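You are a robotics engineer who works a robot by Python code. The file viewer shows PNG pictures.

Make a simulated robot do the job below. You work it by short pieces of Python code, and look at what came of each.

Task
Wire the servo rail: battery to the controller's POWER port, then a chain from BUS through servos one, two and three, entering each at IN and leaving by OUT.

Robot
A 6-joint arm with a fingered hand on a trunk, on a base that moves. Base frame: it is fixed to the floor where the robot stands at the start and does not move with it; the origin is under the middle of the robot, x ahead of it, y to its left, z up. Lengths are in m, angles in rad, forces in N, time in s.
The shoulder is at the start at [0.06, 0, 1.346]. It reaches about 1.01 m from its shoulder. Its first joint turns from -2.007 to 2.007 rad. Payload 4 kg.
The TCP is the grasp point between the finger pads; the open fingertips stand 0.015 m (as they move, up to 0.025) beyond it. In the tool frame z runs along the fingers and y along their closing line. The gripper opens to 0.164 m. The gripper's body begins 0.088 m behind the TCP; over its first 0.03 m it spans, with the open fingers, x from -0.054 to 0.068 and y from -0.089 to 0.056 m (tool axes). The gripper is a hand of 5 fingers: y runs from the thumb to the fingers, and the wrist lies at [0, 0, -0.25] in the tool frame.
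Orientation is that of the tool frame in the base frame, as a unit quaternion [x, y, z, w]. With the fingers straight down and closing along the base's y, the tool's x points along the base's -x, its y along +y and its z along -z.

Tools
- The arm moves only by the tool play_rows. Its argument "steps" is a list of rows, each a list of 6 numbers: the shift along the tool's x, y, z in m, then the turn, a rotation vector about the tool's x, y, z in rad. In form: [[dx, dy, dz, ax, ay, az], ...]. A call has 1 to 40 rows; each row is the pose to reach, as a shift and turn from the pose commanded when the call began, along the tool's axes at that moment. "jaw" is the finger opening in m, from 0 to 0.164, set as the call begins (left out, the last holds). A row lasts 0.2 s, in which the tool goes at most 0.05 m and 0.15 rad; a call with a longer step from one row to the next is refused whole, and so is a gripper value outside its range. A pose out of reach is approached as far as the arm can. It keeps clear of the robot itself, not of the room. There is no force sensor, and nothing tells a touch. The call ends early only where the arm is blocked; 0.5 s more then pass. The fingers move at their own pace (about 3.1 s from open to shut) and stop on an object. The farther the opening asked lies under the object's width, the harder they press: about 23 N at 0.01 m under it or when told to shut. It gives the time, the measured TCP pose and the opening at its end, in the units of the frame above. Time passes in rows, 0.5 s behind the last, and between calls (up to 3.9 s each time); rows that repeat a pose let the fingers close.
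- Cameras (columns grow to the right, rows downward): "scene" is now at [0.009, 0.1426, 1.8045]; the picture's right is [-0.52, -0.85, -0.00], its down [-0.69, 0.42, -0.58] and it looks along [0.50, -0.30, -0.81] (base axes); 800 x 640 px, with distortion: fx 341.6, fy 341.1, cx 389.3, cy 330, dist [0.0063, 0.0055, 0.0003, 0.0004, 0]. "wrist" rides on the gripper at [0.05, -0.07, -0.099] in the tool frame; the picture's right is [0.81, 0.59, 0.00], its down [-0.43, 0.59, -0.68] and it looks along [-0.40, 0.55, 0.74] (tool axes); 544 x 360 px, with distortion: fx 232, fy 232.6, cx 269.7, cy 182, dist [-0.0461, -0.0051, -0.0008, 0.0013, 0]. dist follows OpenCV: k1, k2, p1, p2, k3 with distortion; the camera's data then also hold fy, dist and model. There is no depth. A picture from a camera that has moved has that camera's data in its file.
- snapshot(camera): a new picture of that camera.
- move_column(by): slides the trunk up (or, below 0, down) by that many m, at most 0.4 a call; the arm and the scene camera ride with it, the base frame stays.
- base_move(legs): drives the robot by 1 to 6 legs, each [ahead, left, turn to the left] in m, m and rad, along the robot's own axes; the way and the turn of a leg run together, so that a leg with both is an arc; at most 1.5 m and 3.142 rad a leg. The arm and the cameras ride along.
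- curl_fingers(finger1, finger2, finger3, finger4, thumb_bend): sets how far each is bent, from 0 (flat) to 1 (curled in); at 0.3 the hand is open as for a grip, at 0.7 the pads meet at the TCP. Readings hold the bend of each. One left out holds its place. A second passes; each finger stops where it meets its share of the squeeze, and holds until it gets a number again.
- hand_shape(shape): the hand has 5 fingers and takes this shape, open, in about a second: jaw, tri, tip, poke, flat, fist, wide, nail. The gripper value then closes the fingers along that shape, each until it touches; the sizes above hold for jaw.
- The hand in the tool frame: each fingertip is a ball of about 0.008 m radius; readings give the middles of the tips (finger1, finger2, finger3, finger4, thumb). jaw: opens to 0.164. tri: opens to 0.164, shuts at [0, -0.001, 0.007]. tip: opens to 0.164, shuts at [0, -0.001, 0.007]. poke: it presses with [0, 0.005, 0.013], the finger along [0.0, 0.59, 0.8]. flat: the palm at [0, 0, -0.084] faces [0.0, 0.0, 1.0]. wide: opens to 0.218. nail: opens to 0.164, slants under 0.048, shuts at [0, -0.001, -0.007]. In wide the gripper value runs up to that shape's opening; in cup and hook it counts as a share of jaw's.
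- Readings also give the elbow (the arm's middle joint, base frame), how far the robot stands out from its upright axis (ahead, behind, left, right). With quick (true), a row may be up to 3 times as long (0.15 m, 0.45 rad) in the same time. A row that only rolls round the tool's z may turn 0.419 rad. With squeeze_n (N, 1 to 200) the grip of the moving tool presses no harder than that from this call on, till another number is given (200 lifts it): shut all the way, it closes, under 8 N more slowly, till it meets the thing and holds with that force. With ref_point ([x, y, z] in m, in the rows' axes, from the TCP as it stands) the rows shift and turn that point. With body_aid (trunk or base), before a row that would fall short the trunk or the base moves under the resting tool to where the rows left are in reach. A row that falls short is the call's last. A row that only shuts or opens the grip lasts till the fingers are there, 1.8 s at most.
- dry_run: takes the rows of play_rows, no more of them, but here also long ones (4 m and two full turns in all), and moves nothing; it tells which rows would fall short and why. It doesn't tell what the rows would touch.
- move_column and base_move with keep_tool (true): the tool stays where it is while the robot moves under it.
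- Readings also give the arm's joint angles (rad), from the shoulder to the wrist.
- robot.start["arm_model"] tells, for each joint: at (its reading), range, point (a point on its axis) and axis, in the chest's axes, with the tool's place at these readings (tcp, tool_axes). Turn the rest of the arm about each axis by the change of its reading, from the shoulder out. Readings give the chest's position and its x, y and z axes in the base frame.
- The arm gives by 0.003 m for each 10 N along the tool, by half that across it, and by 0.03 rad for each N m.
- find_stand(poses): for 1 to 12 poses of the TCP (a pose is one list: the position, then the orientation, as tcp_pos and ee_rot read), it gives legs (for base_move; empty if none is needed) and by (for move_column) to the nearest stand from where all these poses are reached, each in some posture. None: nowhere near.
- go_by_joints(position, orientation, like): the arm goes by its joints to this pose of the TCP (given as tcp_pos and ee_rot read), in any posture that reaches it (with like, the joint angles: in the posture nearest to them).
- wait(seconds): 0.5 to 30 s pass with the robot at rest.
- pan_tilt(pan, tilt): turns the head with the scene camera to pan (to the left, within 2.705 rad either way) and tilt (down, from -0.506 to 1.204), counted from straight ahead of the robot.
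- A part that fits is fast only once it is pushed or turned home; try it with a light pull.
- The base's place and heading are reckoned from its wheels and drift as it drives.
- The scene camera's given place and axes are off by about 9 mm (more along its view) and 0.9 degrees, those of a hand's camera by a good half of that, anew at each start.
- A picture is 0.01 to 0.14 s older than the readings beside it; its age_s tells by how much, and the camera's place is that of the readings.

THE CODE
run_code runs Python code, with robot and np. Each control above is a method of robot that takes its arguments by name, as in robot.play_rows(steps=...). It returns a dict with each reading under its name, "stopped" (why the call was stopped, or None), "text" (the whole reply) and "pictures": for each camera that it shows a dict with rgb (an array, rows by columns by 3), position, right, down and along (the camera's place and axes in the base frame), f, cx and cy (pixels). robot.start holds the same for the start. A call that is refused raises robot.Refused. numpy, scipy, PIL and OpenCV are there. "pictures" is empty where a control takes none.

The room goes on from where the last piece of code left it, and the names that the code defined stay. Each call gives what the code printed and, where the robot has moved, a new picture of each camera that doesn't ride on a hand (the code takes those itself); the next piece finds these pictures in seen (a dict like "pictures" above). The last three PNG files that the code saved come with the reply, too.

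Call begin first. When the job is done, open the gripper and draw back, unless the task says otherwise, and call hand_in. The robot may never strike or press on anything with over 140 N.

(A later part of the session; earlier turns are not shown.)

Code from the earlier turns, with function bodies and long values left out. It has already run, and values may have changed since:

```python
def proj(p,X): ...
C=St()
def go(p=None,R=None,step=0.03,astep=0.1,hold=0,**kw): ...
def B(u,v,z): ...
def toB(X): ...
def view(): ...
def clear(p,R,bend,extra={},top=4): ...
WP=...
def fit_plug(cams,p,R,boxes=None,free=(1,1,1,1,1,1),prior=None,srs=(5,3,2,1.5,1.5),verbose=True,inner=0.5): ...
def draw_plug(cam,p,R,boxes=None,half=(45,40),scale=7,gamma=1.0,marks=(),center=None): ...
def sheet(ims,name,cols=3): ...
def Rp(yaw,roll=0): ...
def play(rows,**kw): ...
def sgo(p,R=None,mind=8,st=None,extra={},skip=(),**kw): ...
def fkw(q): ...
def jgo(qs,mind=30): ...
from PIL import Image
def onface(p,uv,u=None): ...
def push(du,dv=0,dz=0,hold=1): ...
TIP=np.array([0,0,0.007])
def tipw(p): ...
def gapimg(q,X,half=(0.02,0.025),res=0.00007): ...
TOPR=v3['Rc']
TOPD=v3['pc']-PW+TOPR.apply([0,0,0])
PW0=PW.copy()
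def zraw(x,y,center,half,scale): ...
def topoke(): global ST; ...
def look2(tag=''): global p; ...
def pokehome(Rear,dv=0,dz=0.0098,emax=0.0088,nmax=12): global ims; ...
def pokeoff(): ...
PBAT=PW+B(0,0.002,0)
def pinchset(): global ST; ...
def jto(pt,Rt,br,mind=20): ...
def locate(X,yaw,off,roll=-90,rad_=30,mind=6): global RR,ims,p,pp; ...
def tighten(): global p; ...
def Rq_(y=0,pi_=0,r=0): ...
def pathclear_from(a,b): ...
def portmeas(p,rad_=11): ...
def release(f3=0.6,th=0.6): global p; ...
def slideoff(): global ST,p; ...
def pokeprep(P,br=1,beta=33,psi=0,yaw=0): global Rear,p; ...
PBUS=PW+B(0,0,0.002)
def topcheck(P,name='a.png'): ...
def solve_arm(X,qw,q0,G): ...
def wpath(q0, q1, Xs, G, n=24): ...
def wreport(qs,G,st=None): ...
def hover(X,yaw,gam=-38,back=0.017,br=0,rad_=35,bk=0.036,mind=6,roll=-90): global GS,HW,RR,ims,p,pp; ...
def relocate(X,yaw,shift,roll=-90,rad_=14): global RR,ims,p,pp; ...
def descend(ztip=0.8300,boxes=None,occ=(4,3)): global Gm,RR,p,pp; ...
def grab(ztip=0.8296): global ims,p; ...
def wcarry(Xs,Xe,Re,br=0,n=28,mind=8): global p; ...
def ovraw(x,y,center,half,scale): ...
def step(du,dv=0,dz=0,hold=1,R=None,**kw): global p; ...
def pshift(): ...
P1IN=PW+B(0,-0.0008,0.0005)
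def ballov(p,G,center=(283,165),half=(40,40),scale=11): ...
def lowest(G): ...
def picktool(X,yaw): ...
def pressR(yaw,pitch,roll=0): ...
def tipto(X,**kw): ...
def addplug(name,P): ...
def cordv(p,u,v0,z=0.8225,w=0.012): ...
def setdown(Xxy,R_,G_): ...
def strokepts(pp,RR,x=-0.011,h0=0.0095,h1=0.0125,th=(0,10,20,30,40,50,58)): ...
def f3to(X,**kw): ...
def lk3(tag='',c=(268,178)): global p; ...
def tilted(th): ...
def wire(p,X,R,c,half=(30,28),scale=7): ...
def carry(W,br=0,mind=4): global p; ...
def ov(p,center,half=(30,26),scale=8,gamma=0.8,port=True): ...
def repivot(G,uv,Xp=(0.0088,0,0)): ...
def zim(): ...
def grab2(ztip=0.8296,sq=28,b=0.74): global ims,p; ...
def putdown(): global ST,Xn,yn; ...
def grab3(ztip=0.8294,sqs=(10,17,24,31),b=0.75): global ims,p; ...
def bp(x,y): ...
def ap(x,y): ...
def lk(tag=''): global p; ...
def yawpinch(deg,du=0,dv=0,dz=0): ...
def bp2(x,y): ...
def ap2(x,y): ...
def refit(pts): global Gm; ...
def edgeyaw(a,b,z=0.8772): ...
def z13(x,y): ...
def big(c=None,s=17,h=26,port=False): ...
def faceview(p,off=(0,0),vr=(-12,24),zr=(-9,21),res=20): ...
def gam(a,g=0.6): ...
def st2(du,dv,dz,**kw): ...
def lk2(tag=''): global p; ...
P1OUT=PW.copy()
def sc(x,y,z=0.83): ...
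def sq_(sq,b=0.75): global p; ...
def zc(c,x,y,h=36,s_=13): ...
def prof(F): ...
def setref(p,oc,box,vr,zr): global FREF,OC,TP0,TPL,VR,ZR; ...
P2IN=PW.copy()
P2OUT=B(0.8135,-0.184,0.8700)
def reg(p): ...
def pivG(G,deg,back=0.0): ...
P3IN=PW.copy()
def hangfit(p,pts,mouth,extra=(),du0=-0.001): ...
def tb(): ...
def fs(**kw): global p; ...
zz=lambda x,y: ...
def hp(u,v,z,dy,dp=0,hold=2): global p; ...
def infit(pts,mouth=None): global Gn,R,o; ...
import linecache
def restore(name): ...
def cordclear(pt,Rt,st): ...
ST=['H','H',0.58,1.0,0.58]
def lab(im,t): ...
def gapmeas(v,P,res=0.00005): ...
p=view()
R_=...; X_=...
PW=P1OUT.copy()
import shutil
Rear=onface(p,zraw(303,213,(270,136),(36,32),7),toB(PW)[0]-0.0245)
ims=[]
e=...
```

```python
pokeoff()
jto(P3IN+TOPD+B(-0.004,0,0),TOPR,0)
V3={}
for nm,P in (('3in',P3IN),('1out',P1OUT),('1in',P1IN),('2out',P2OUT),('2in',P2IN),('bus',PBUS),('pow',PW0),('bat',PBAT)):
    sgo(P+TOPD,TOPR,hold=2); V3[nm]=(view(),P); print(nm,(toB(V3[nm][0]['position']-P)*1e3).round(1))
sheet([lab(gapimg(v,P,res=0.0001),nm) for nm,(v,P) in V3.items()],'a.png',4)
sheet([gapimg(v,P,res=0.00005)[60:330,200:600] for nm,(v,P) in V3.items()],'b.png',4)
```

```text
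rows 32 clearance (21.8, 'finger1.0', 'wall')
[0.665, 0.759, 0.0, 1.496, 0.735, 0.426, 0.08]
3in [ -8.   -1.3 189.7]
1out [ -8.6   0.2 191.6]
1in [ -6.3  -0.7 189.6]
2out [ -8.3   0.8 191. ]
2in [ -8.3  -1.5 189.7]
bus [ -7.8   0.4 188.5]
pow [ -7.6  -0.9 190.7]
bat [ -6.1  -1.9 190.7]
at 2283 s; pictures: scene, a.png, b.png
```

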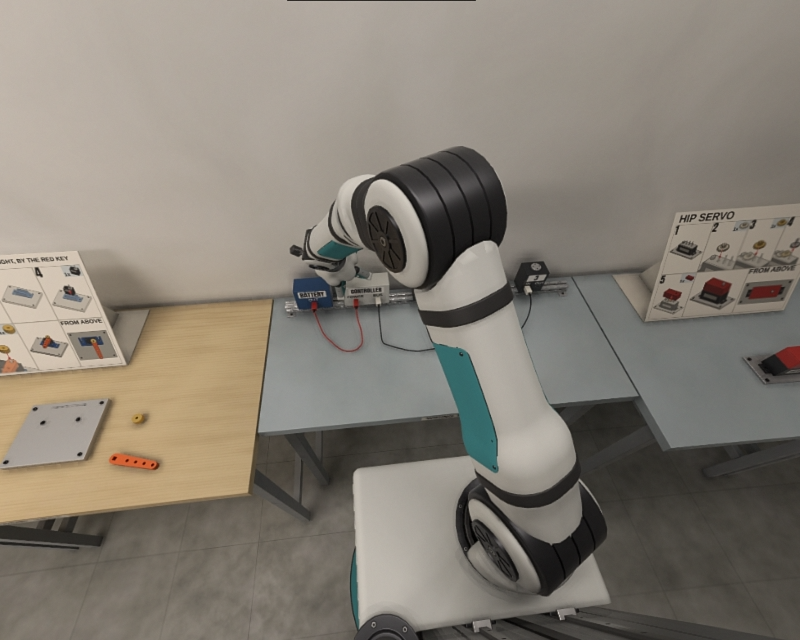

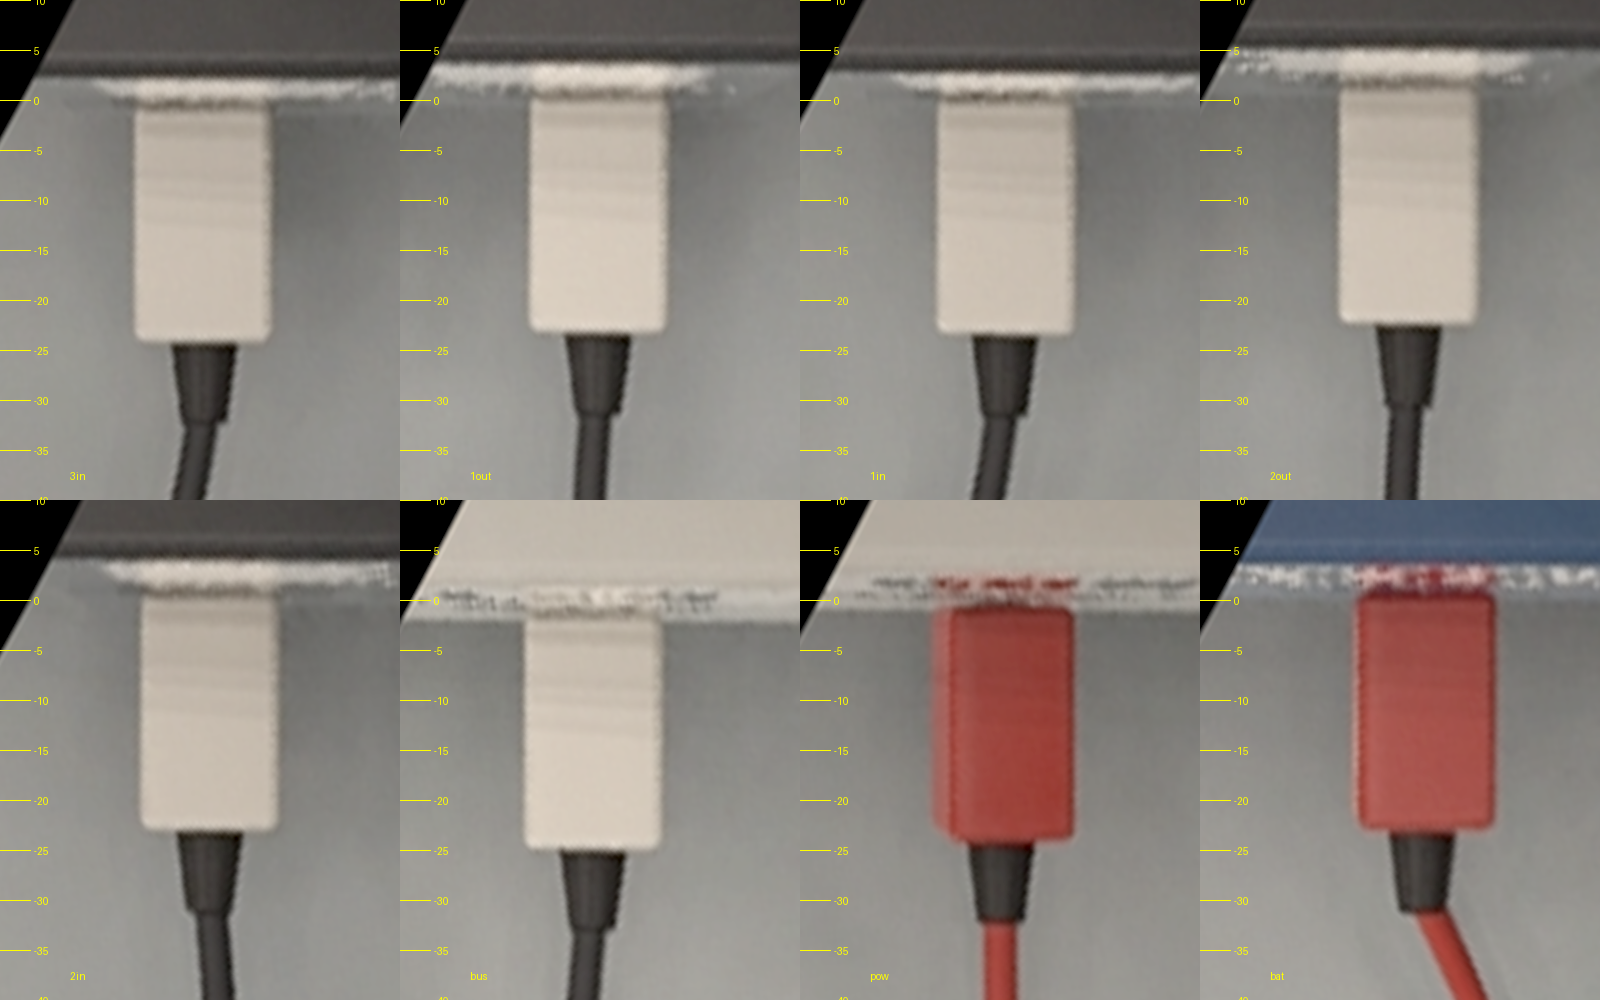

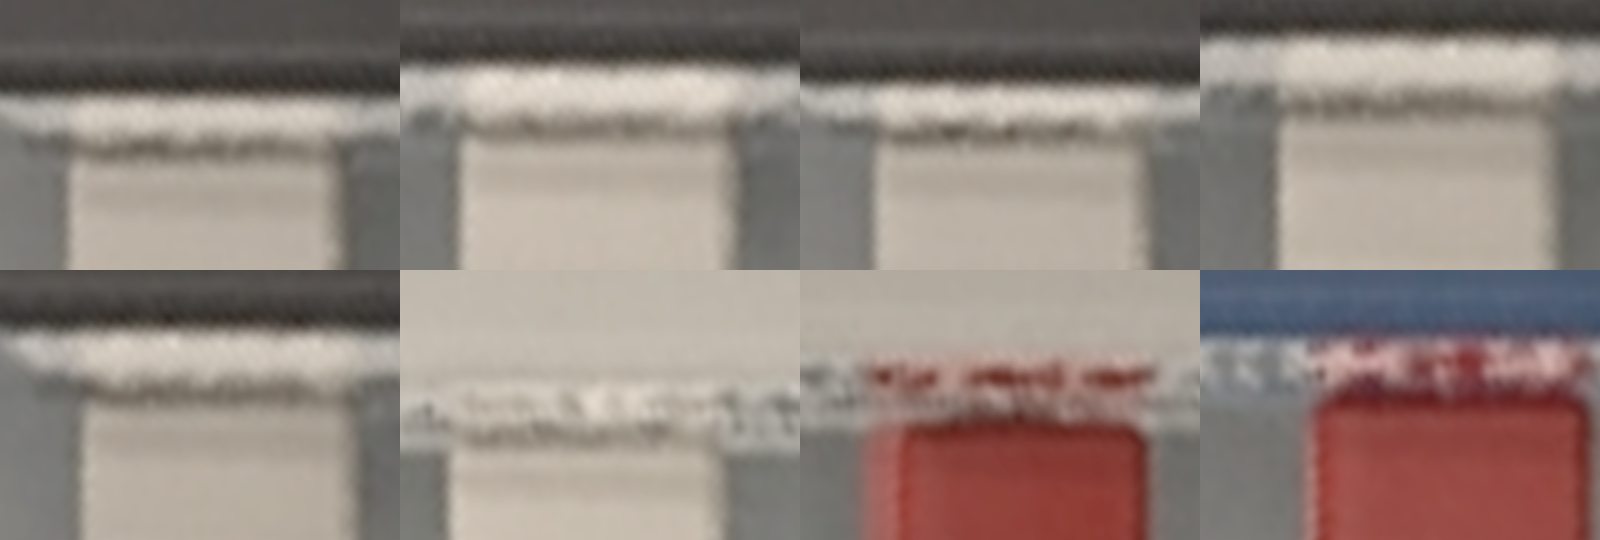

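```python
import re
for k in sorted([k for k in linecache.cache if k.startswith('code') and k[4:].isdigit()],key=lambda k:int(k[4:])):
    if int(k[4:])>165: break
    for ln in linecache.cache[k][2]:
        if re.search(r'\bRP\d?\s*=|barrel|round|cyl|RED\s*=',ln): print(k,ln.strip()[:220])
print(globals().get('RP'))
v,P=V3['pow']; c=np.round(proj(v,P+B(-0.012,0,0))).astype(int)
Image.fromarray(zz(v,center=tuple(c),half=(34,30),scale=12,gamma=0.8)).save('a.png')
```

```text
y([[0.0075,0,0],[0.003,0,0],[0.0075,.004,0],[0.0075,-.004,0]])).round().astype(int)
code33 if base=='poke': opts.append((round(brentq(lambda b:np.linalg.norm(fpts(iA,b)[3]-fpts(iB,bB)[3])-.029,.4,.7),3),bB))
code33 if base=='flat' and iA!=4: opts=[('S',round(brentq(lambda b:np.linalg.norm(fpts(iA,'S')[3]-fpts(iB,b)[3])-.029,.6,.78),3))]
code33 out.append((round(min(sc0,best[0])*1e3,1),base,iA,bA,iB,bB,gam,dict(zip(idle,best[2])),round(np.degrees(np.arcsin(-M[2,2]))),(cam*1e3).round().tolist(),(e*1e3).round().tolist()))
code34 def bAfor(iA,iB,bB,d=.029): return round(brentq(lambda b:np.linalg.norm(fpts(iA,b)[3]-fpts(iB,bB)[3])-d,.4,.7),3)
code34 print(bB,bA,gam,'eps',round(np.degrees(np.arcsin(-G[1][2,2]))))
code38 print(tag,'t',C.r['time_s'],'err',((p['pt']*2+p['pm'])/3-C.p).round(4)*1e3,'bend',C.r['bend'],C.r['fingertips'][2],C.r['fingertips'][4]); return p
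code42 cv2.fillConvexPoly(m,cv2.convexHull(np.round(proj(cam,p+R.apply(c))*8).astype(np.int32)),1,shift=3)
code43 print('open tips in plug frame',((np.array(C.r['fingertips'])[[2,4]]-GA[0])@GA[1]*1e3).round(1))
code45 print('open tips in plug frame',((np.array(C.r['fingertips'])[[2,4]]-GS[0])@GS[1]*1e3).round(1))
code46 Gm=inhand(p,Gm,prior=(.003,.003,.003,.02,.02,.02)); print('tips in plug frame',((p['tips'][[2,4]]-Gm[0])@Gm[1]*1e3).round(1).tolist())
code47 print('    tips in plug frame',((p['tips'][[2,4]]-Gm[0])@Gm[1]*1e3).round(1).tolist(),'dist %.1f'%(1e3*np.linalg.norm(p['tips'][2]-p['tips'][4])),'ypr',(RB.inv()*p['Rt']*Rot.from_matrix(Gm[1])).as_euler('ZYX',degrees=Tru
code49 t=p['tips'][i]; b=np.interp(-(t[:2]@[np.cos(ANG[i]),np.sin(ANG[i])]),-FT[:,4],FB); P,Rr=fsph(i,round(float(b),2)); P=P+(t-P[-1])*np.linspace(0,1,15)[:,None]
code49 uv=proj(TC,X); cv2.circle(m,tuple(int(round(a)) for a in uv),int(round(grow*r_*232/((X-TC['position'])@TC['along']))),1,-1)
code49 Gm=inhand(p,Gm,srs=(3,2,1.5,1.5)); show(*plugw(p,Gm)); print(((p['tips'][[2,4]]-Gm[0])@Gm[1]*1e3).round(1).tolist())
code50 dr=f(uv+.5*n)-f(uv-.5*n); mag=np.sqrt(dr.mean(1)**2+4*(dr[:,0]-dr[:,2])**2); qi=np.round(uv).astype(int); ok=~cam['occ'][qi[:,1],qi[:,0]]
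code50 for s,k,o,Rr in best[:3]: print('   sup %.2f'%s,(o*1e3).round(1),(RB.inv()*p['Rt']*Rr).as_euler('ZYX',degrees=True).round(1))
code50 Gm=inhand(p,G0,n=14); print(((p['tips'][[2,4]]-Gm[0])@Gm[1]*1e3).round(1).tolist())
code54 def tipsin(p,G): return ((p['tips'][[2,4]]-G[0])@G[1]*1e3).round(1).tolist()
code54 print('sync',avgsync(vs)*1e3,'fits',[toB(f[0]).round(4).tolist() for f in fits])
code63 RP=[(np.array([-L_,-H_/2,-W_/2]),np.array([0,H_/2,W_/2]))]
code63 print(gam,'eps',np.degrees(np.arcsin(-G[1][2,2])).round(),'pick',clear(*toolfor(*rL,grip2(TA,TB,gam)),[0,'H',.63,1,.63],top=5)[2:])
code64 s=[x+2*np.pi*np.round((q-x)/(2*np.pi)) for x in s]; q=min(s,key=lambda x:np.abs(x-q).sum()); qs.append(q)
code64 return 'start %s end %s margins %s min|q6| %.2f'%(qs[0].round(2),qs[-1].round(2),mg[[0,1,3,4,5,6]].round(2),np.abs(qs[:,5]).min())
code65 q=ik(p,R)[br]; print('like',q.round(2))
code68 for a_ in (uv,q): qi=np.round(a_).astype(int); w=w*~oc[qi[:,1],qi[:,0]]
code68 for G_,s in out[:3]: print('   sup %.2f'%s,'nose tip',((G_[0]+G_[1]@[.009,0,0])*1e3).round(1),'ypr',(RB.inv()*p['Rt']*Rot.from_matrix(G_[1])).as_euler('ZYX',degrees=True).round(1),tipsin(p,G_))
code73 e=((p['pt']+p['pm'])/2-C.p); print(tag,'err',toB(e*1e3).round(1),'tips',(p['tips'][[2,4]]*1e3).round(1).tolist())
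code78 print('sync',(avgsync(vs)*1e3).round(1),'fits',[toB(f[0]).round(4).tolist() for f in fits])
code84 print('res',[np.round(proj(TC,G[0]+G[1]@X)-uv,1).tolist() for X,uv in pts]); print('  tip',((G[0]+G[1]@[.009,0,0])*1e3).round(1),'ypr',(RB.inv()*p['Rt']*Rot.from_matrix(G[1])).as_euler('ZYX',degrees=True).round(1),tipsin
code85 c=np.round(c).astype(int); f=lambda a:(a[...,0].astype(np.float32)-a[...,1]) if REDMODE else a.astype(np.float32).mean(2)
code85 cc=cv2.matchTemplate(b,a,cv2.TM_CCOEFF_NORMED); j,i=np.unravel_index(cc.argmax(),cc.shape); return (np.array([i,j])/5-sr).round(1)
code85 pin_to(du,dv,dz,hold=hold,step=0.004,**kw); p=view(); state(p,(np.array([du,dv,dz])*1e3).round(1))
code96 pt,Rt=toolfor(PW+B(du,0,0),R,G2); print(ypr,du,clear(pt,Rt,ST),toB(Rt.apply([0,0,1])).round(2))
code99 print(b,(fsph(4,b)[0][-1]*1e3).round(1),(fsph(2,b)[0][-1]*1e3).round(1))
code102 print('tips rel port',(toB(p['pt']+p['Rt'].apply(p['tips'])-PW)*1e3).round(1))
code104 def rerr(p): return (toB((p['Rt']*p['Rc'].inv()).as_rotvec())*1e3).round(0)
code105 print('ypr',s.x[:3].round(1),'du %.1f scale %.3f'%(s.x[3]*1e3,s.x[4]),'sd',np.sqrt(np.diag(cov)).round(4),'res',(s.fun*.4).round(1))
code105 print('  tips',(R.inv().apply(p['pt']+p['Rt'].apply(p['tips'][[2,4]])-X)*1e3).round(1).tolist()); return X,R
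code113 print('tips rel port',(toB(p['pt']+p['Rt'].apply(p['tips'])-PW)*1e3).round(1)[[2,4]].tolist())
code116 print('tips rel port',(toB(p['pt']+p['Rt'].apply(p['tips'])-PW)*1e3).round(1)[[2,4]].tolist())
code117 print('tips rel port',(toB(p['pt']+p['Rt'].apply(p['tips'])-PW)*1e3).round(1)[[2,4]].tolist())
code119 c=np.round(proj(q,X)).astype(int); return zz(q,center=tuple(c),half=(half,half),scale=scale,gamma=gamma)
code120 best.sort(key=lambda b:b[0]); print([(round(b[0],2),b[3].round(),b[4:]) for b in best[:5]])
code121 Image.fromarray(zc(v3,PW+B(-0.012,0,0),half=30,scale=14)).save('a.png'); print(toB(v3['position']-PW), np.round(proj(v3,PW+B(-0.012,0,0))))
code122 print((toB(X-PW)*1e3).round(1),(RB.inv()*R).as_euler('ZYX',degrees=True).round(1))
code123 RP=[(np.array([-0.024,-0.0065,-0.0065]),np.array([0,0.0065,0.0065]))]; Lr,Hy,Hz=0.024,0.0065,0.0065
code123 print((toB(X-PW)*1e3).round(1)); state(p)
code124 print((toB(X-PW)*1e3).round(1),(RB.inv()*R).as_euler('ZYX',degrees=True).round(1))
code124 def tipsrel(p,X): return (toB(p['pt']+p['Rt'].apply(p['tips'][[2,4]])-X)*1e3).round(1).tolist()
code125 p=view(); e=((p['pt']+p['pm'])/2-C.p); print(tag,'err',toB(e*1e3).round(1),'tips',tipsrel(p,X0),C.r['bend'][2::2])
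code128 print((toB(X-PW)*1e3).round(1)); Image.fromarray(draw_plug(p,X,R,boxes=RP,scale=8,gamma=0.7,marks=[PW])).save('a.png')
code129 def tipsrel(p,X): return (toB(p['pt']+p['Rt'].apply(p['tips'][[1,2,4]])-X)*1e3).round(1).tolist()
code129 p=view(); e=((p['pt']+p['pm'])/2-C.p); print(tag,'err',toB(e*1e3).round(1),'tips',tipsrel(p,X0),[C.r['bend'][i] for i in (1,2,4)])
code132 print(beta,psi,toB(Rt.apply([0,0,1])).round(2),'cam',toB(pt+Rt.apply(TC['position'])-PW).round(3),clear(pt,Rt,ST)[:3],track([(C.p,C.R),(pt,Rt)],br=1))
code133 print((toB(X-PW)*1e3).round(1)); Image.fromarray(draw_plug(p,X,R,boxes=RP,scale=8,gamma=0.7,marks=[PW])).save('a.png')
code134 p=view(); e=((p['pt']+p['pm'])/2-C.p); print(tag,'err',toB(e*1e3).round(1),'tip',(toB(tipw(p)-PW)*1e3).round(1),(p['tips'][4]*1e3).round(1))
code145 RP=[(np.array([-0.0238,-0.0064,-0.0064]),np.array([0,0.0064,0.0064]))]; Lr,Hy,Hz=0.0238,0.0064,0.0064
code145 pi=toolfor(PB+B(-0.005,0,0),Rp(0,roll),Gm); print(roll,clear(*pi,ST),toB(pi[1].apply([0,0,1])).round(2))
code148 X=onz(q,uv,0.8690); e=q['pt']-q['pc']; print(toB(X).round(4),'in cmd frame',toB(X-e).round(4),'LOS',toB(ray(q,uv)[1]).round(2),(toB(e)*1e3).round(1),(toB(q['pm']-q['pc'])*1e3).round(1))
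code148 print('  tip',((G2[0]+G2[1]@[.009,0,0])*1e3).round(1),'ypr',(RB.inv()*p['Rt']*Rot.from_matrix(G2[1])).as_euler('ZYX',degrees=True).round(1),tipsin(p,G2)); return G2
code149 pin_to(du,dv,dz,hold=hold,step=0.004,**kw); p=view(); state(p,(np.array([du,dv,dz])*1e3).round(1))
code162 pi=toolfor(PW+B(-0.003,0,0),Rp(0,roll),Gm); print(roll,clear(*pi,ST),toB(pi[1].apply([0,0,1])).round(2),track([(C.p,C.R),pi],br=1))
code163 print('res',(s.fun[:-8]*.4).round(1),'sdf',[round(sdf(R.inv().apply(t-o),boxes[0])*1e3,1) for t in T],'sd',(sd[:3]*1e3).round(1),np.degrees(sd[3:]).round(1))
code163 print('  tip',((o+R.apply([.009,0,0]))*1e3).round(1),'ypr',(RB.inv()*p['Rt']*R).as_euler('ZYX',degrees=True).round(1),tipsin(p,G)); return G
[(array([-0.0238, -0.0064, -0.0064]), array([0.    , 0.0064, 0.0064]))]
at 2283 s; pictures: a.png
```

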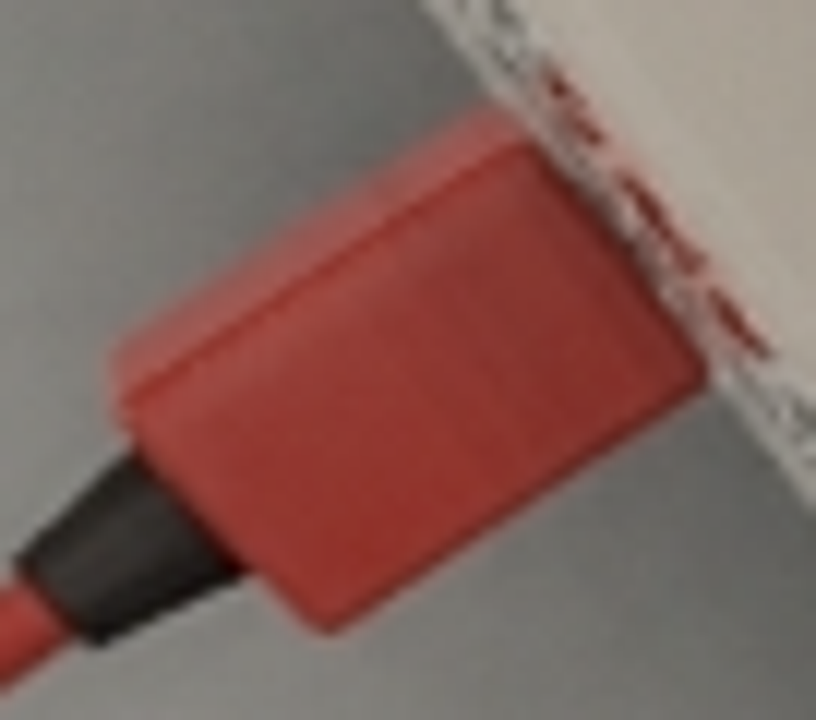

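```python
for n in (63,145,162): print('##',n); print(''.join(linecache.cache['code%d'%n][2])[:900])
cands=[]
def scan(name,x):
    if isinstance(x,dict) and 'rgb' in x and 'position' in x and 'along' in x and x['rgb'].shape[0]==360:
        d=toB(np.array(x['position'])-PW0)
        try: uv=proj(x,PW0)
        except Exception: return
        if np.linalg.norm(d)<0.3 and d[0]<-0.04 and 20<uv[0]<520 and 20<uv[1]<340 and (PW0-x['position'])@x['along']>0: cands.append((name,x,np.round(d,3),np.round(uv)))
for k,x in list(globals().items()):
    scan(k,x)
    if isinstance(x,(list,tuple)) and len(x)<60:
        for i,y in enumerate(x): scan('%s[%d]'%(k,i),y)
for c in cands[:16]: print(c[0],c[2],c[3])
if cands: sheet([zz(c[1],center=tuple(c[3].astype(int)),half=(20,20),scale=8,gamma=0.8) for c in cands[:12]],'a.png',4)
```

```text
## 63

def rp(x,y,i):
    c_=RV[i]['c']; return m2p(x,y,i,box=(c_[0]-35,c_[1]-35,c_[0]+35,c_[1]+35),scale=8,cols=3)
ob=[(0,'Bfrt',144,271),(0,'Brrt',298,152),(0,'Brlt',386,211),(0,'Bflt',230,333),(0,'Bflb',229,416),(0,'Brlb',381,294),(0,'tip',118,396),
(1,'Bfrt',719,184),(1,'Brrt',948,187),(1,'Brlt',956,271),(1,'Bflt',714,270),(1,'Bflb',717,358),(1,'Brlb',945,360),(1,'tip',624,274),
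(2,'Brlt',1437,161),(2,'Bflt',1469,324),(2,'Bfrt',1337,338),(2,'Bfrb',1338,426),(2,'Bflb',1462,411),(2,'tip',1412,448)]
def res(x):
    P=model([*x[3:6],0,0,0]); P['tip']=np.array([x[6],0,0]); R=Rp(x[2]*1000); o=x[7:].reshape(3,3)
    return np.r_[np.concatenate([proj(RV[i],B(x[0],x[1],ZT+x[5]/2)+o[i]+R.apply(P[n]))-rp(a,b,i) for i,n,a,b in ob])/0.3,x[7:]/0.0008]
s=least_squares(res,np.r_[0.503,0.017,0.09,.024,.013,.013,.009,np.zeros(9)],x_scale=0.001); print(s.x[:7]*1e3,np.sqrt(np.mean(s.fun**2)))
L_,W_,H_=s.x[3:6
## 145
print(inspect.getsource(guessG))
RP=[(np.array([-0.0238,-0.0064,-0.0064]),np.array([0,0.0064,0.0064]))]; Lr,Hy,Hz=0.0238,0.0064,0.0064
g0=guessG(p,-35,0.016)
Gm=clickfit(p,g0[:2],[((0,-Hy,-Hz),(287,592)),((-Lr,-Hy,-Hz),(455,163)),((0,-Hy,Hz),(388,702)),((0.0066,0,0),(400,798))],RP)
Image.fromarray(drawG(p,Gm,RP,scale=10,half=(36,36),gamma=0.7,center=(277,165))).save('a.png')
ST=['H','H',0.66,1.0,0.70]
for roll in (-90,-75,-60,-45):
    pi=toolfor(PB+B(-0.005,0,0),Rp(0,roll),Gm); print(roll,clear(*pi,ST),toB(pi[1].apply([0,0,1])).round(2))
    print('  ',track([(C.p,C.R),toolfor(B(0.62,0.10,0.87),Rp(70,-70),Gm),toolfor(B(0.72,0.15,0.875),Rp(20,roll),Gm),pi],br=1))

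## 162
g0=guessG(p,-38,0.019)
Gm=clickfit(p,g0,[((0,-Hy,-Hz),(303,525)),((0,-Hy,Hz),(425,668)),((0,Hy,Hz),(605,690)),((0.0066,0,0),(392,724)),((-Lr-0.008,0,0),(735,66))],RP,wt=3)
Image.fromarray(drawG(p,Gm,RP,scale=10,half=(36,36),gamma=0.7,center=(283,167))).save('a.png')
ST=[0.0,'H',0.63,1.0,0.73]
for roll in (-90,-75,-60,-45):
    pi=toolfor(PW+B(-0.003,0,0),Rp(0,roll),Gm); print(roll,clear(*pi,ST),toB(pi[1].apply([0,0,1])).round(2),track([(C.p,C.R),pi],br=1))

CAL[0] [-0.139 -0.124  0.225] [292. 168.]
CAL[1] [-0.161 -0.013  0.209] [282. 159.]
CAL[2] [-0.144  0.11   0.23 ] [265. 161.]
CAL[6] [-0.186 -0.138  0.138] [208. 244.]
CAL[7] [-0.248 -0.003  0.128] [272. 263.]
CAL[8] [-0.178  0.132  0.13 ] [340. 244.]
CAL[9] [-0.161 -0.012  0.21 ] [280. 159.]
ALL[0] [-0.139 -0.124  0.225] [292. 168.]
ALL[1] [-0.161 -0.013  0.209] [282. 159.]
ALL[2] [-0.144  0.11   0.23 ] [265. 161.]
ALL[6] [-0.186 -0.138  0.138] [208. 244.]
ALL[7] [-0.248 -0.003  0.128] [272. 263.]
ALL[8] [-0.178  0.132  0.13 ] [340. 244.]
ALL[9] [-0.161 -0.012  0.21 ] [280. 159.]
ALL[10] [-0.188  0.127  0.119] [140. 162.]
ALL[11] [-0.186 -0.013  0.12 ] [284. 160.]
at 2283 s; pictures: a.png
```

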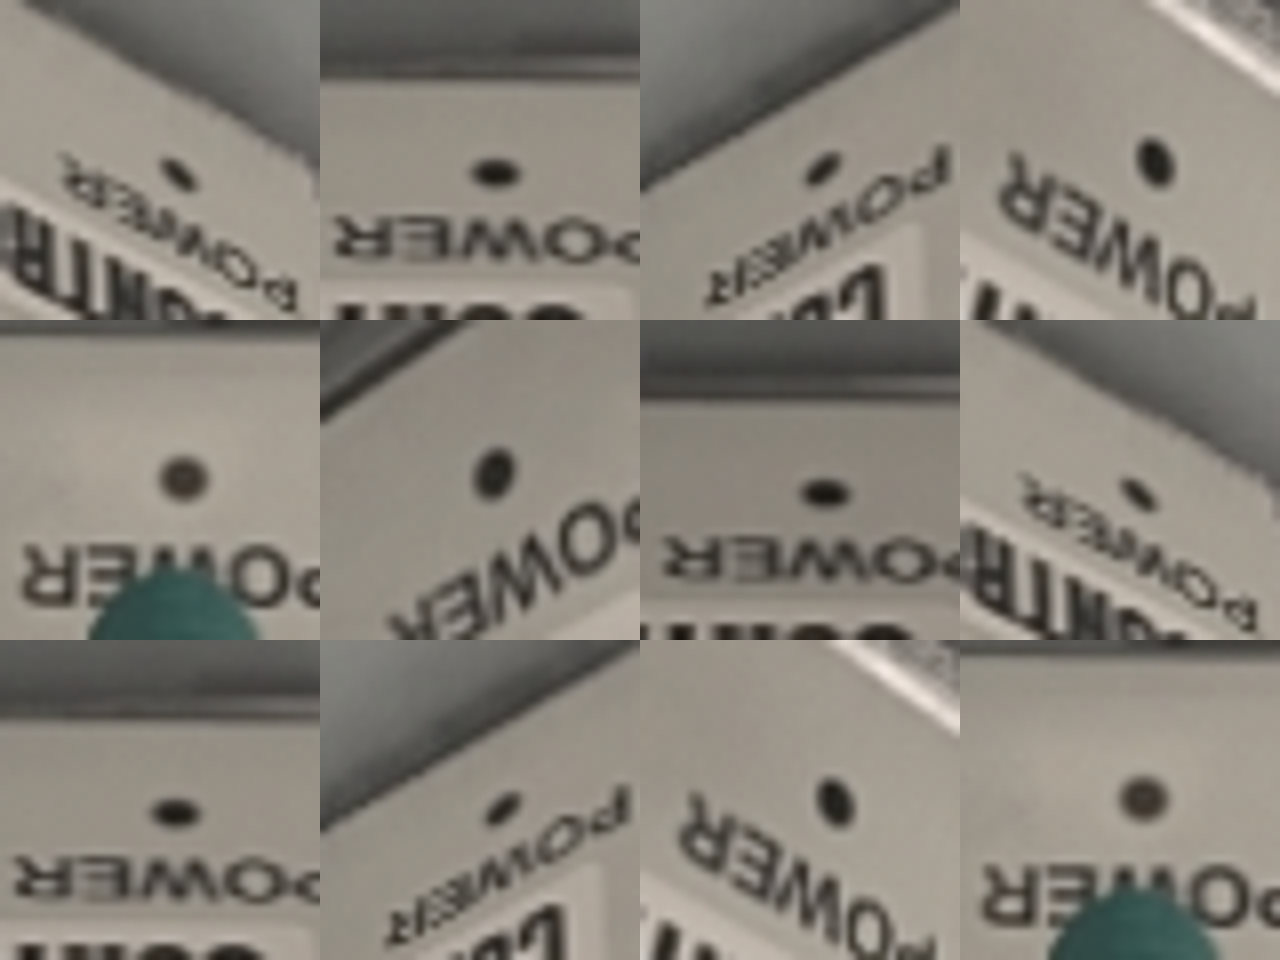

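```python
sgo(C.p+B(-0.04,0,0.02)); sgo(C.p+B(-0.10,0,0.07))
print(clear(C.p,C.R,ST))
C.r=robot.hand_shape(shape='jaw'); C.r=robot.wait(seconds=2.0)
play([(C.p,C.R)]*3,jaw=0.164); C.r=robot.wait(seconds=2.0)
print(C.r['bend'],C.r['fingertips'],C.r.get('opening'),C.r['joint angles'])
print({k:robot.start[k] for k in robot.start if k in ('tcp_pos','ee_rot','joint angles')}, toB(np.array(robot.start['tcp_pos'])), toB(C.p))
```

```text
[(154.7, 'finger1.0', 'wall'), (163.0, 'thumb_bend.2', 'ctl'), (163.5, 'finger2.0', 'wall'), (167.4, 'thumb_bend.2', 'bat')]
[0.3, 0.3, 0.3, 0.3, 0.31] [[0.0853, -0.0282, 0.0071], [0.0535, 0.0723, 0.0075], [-0.0533, 0.0736, 0.006], [-0.085, -0.028, 0.0074], [0.0005, -0.0893, 0.0057]] None [-0.616, 0.188, 0.0, 2.133, -0.922, 0.541, 2.71]
{'tcp_pos': [0.2534, -0.405, 1.1757], 'ee_rot': [-0.001, 1.0, 0.0, 0.001], 'joint angles': [1.126, 0.26, 0.0, 2.07, 0.0, 0.812, -2.695]} [ 0.2899 -0.3797  1.1757] [0.6995 0.0602 1.0545]
at 2291 s; pictures: scene
```

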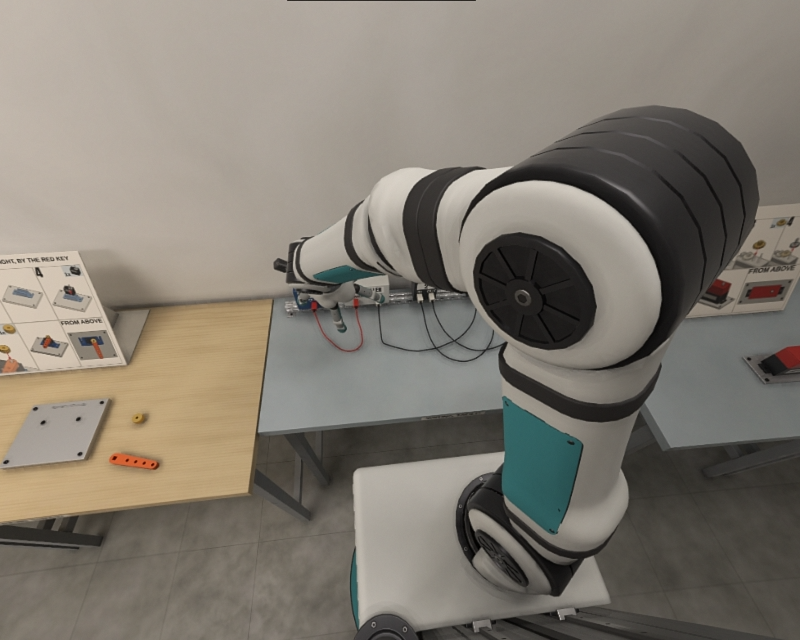

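```python
ST=[0.3,0.3,0.3,0.3,0.3]
q1=np.array([-0.5,0.2,0,2.07,-0.3,0.8,2.4]); q2=np.array([1.126,0.26,0,2.07,0.0,0.812,2.0])
print([toB(fkw(q)[0]).round(3) for q in (q1,(q1+q2)/2,q2)])
jgo([q1,q2],mind=100)
C.r=robot.wait(seconds=3)
s=robot.snapshot(camera='scene')['pictures']['scene']; s0=robot.start['pictures']['scene']
print(np.round(s['position'],3),np.round(s0['position'],3),np.round(s['along'],2),np.round(s0['along'],2))
Image.fromarray(s['rgb'][245:385,280:580]).resize((1500,700),Image.LANCZOS).save('a.png')
Image.fromarray(s0['rgb']).save('b.png')
```

```text
[array([0.639, 0.017, 1.03 ]), array([ 0.631, -0.326,  1.012]), array([ 0.399, -0.565,  0.998])]
rows 57 clearance (111.2, 'finger1.2', 's2')
[1.129, 0.25, 0.0, 2.084, 0.009, 0.808, 1.99]
[ 0.165 -0.004  1.625] [0.009 0.143 1.804] [ 0.57 -0.11 -0.81] [ 0.5  -0.3  -0.81]
at 2307 s; pictures: scene, a.png, b.png
```

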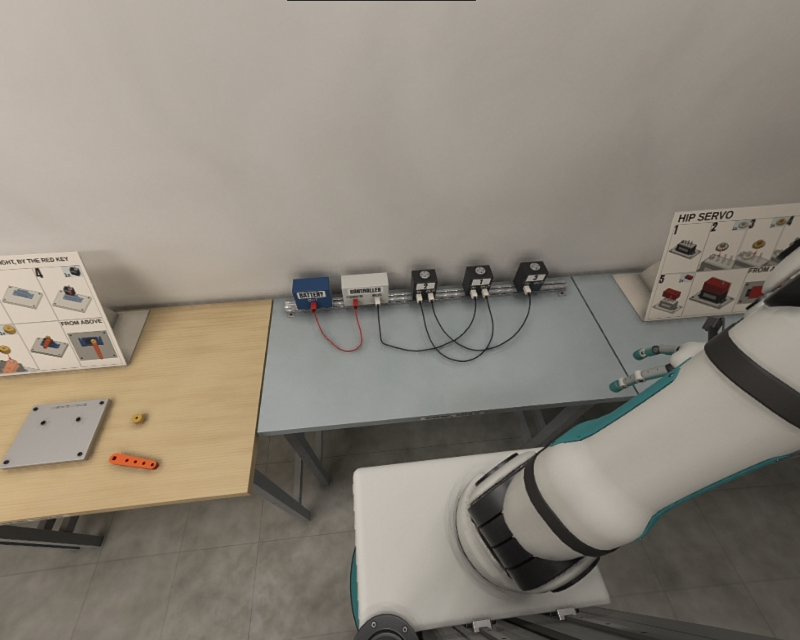

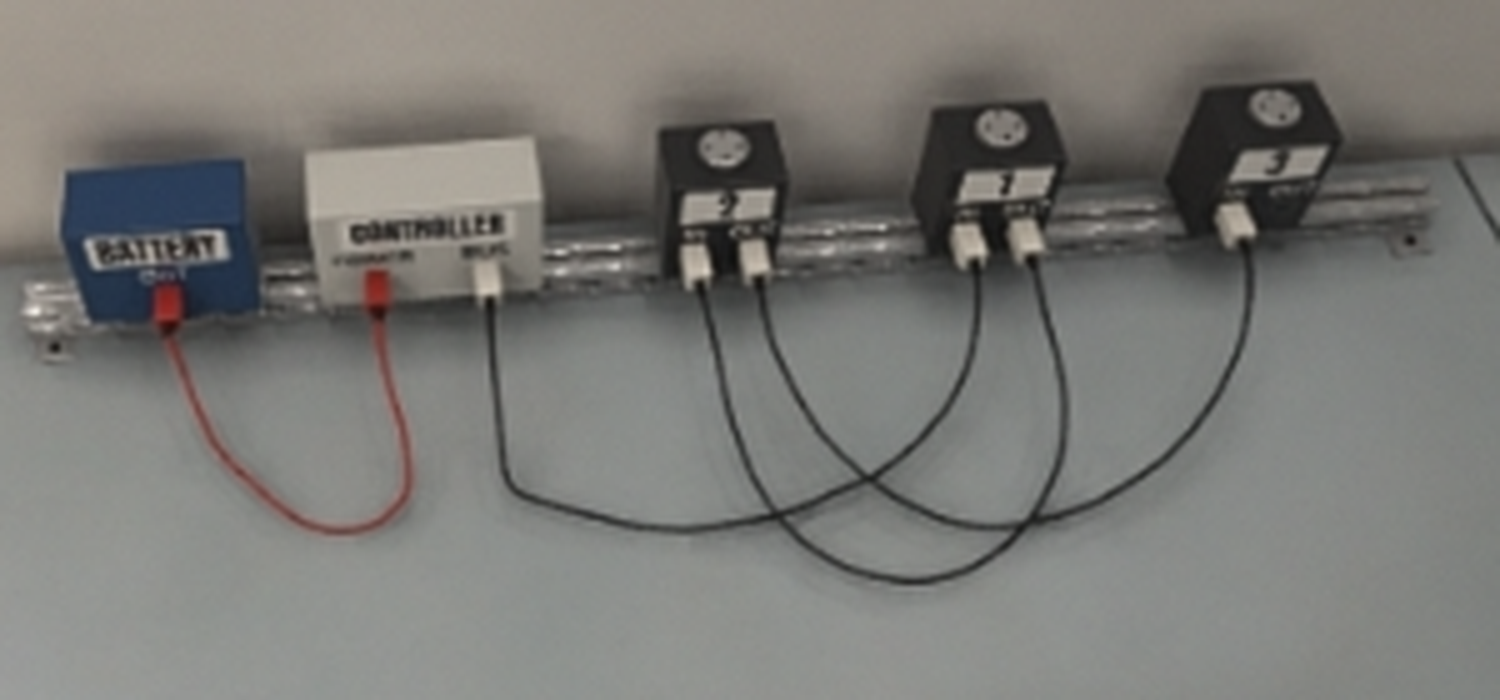

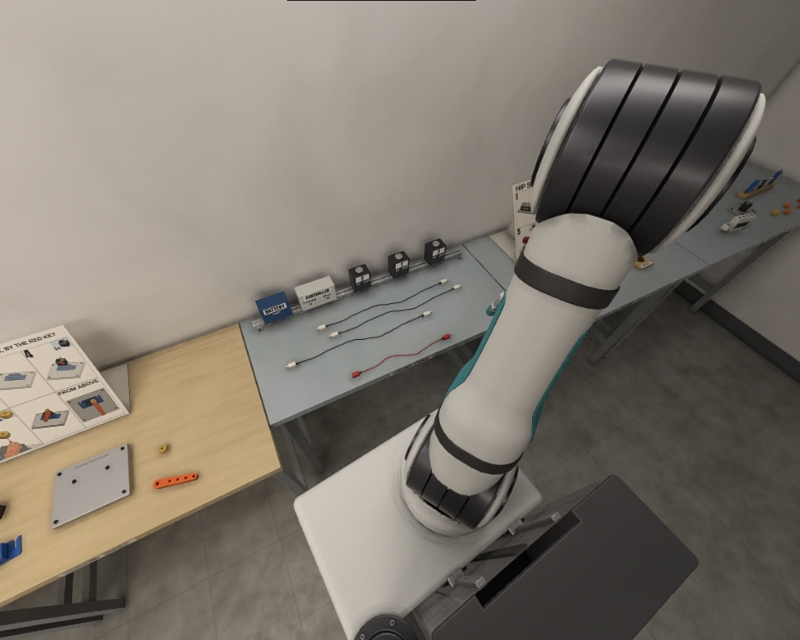

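Request:
hand_in()

```text
Handed in.
```

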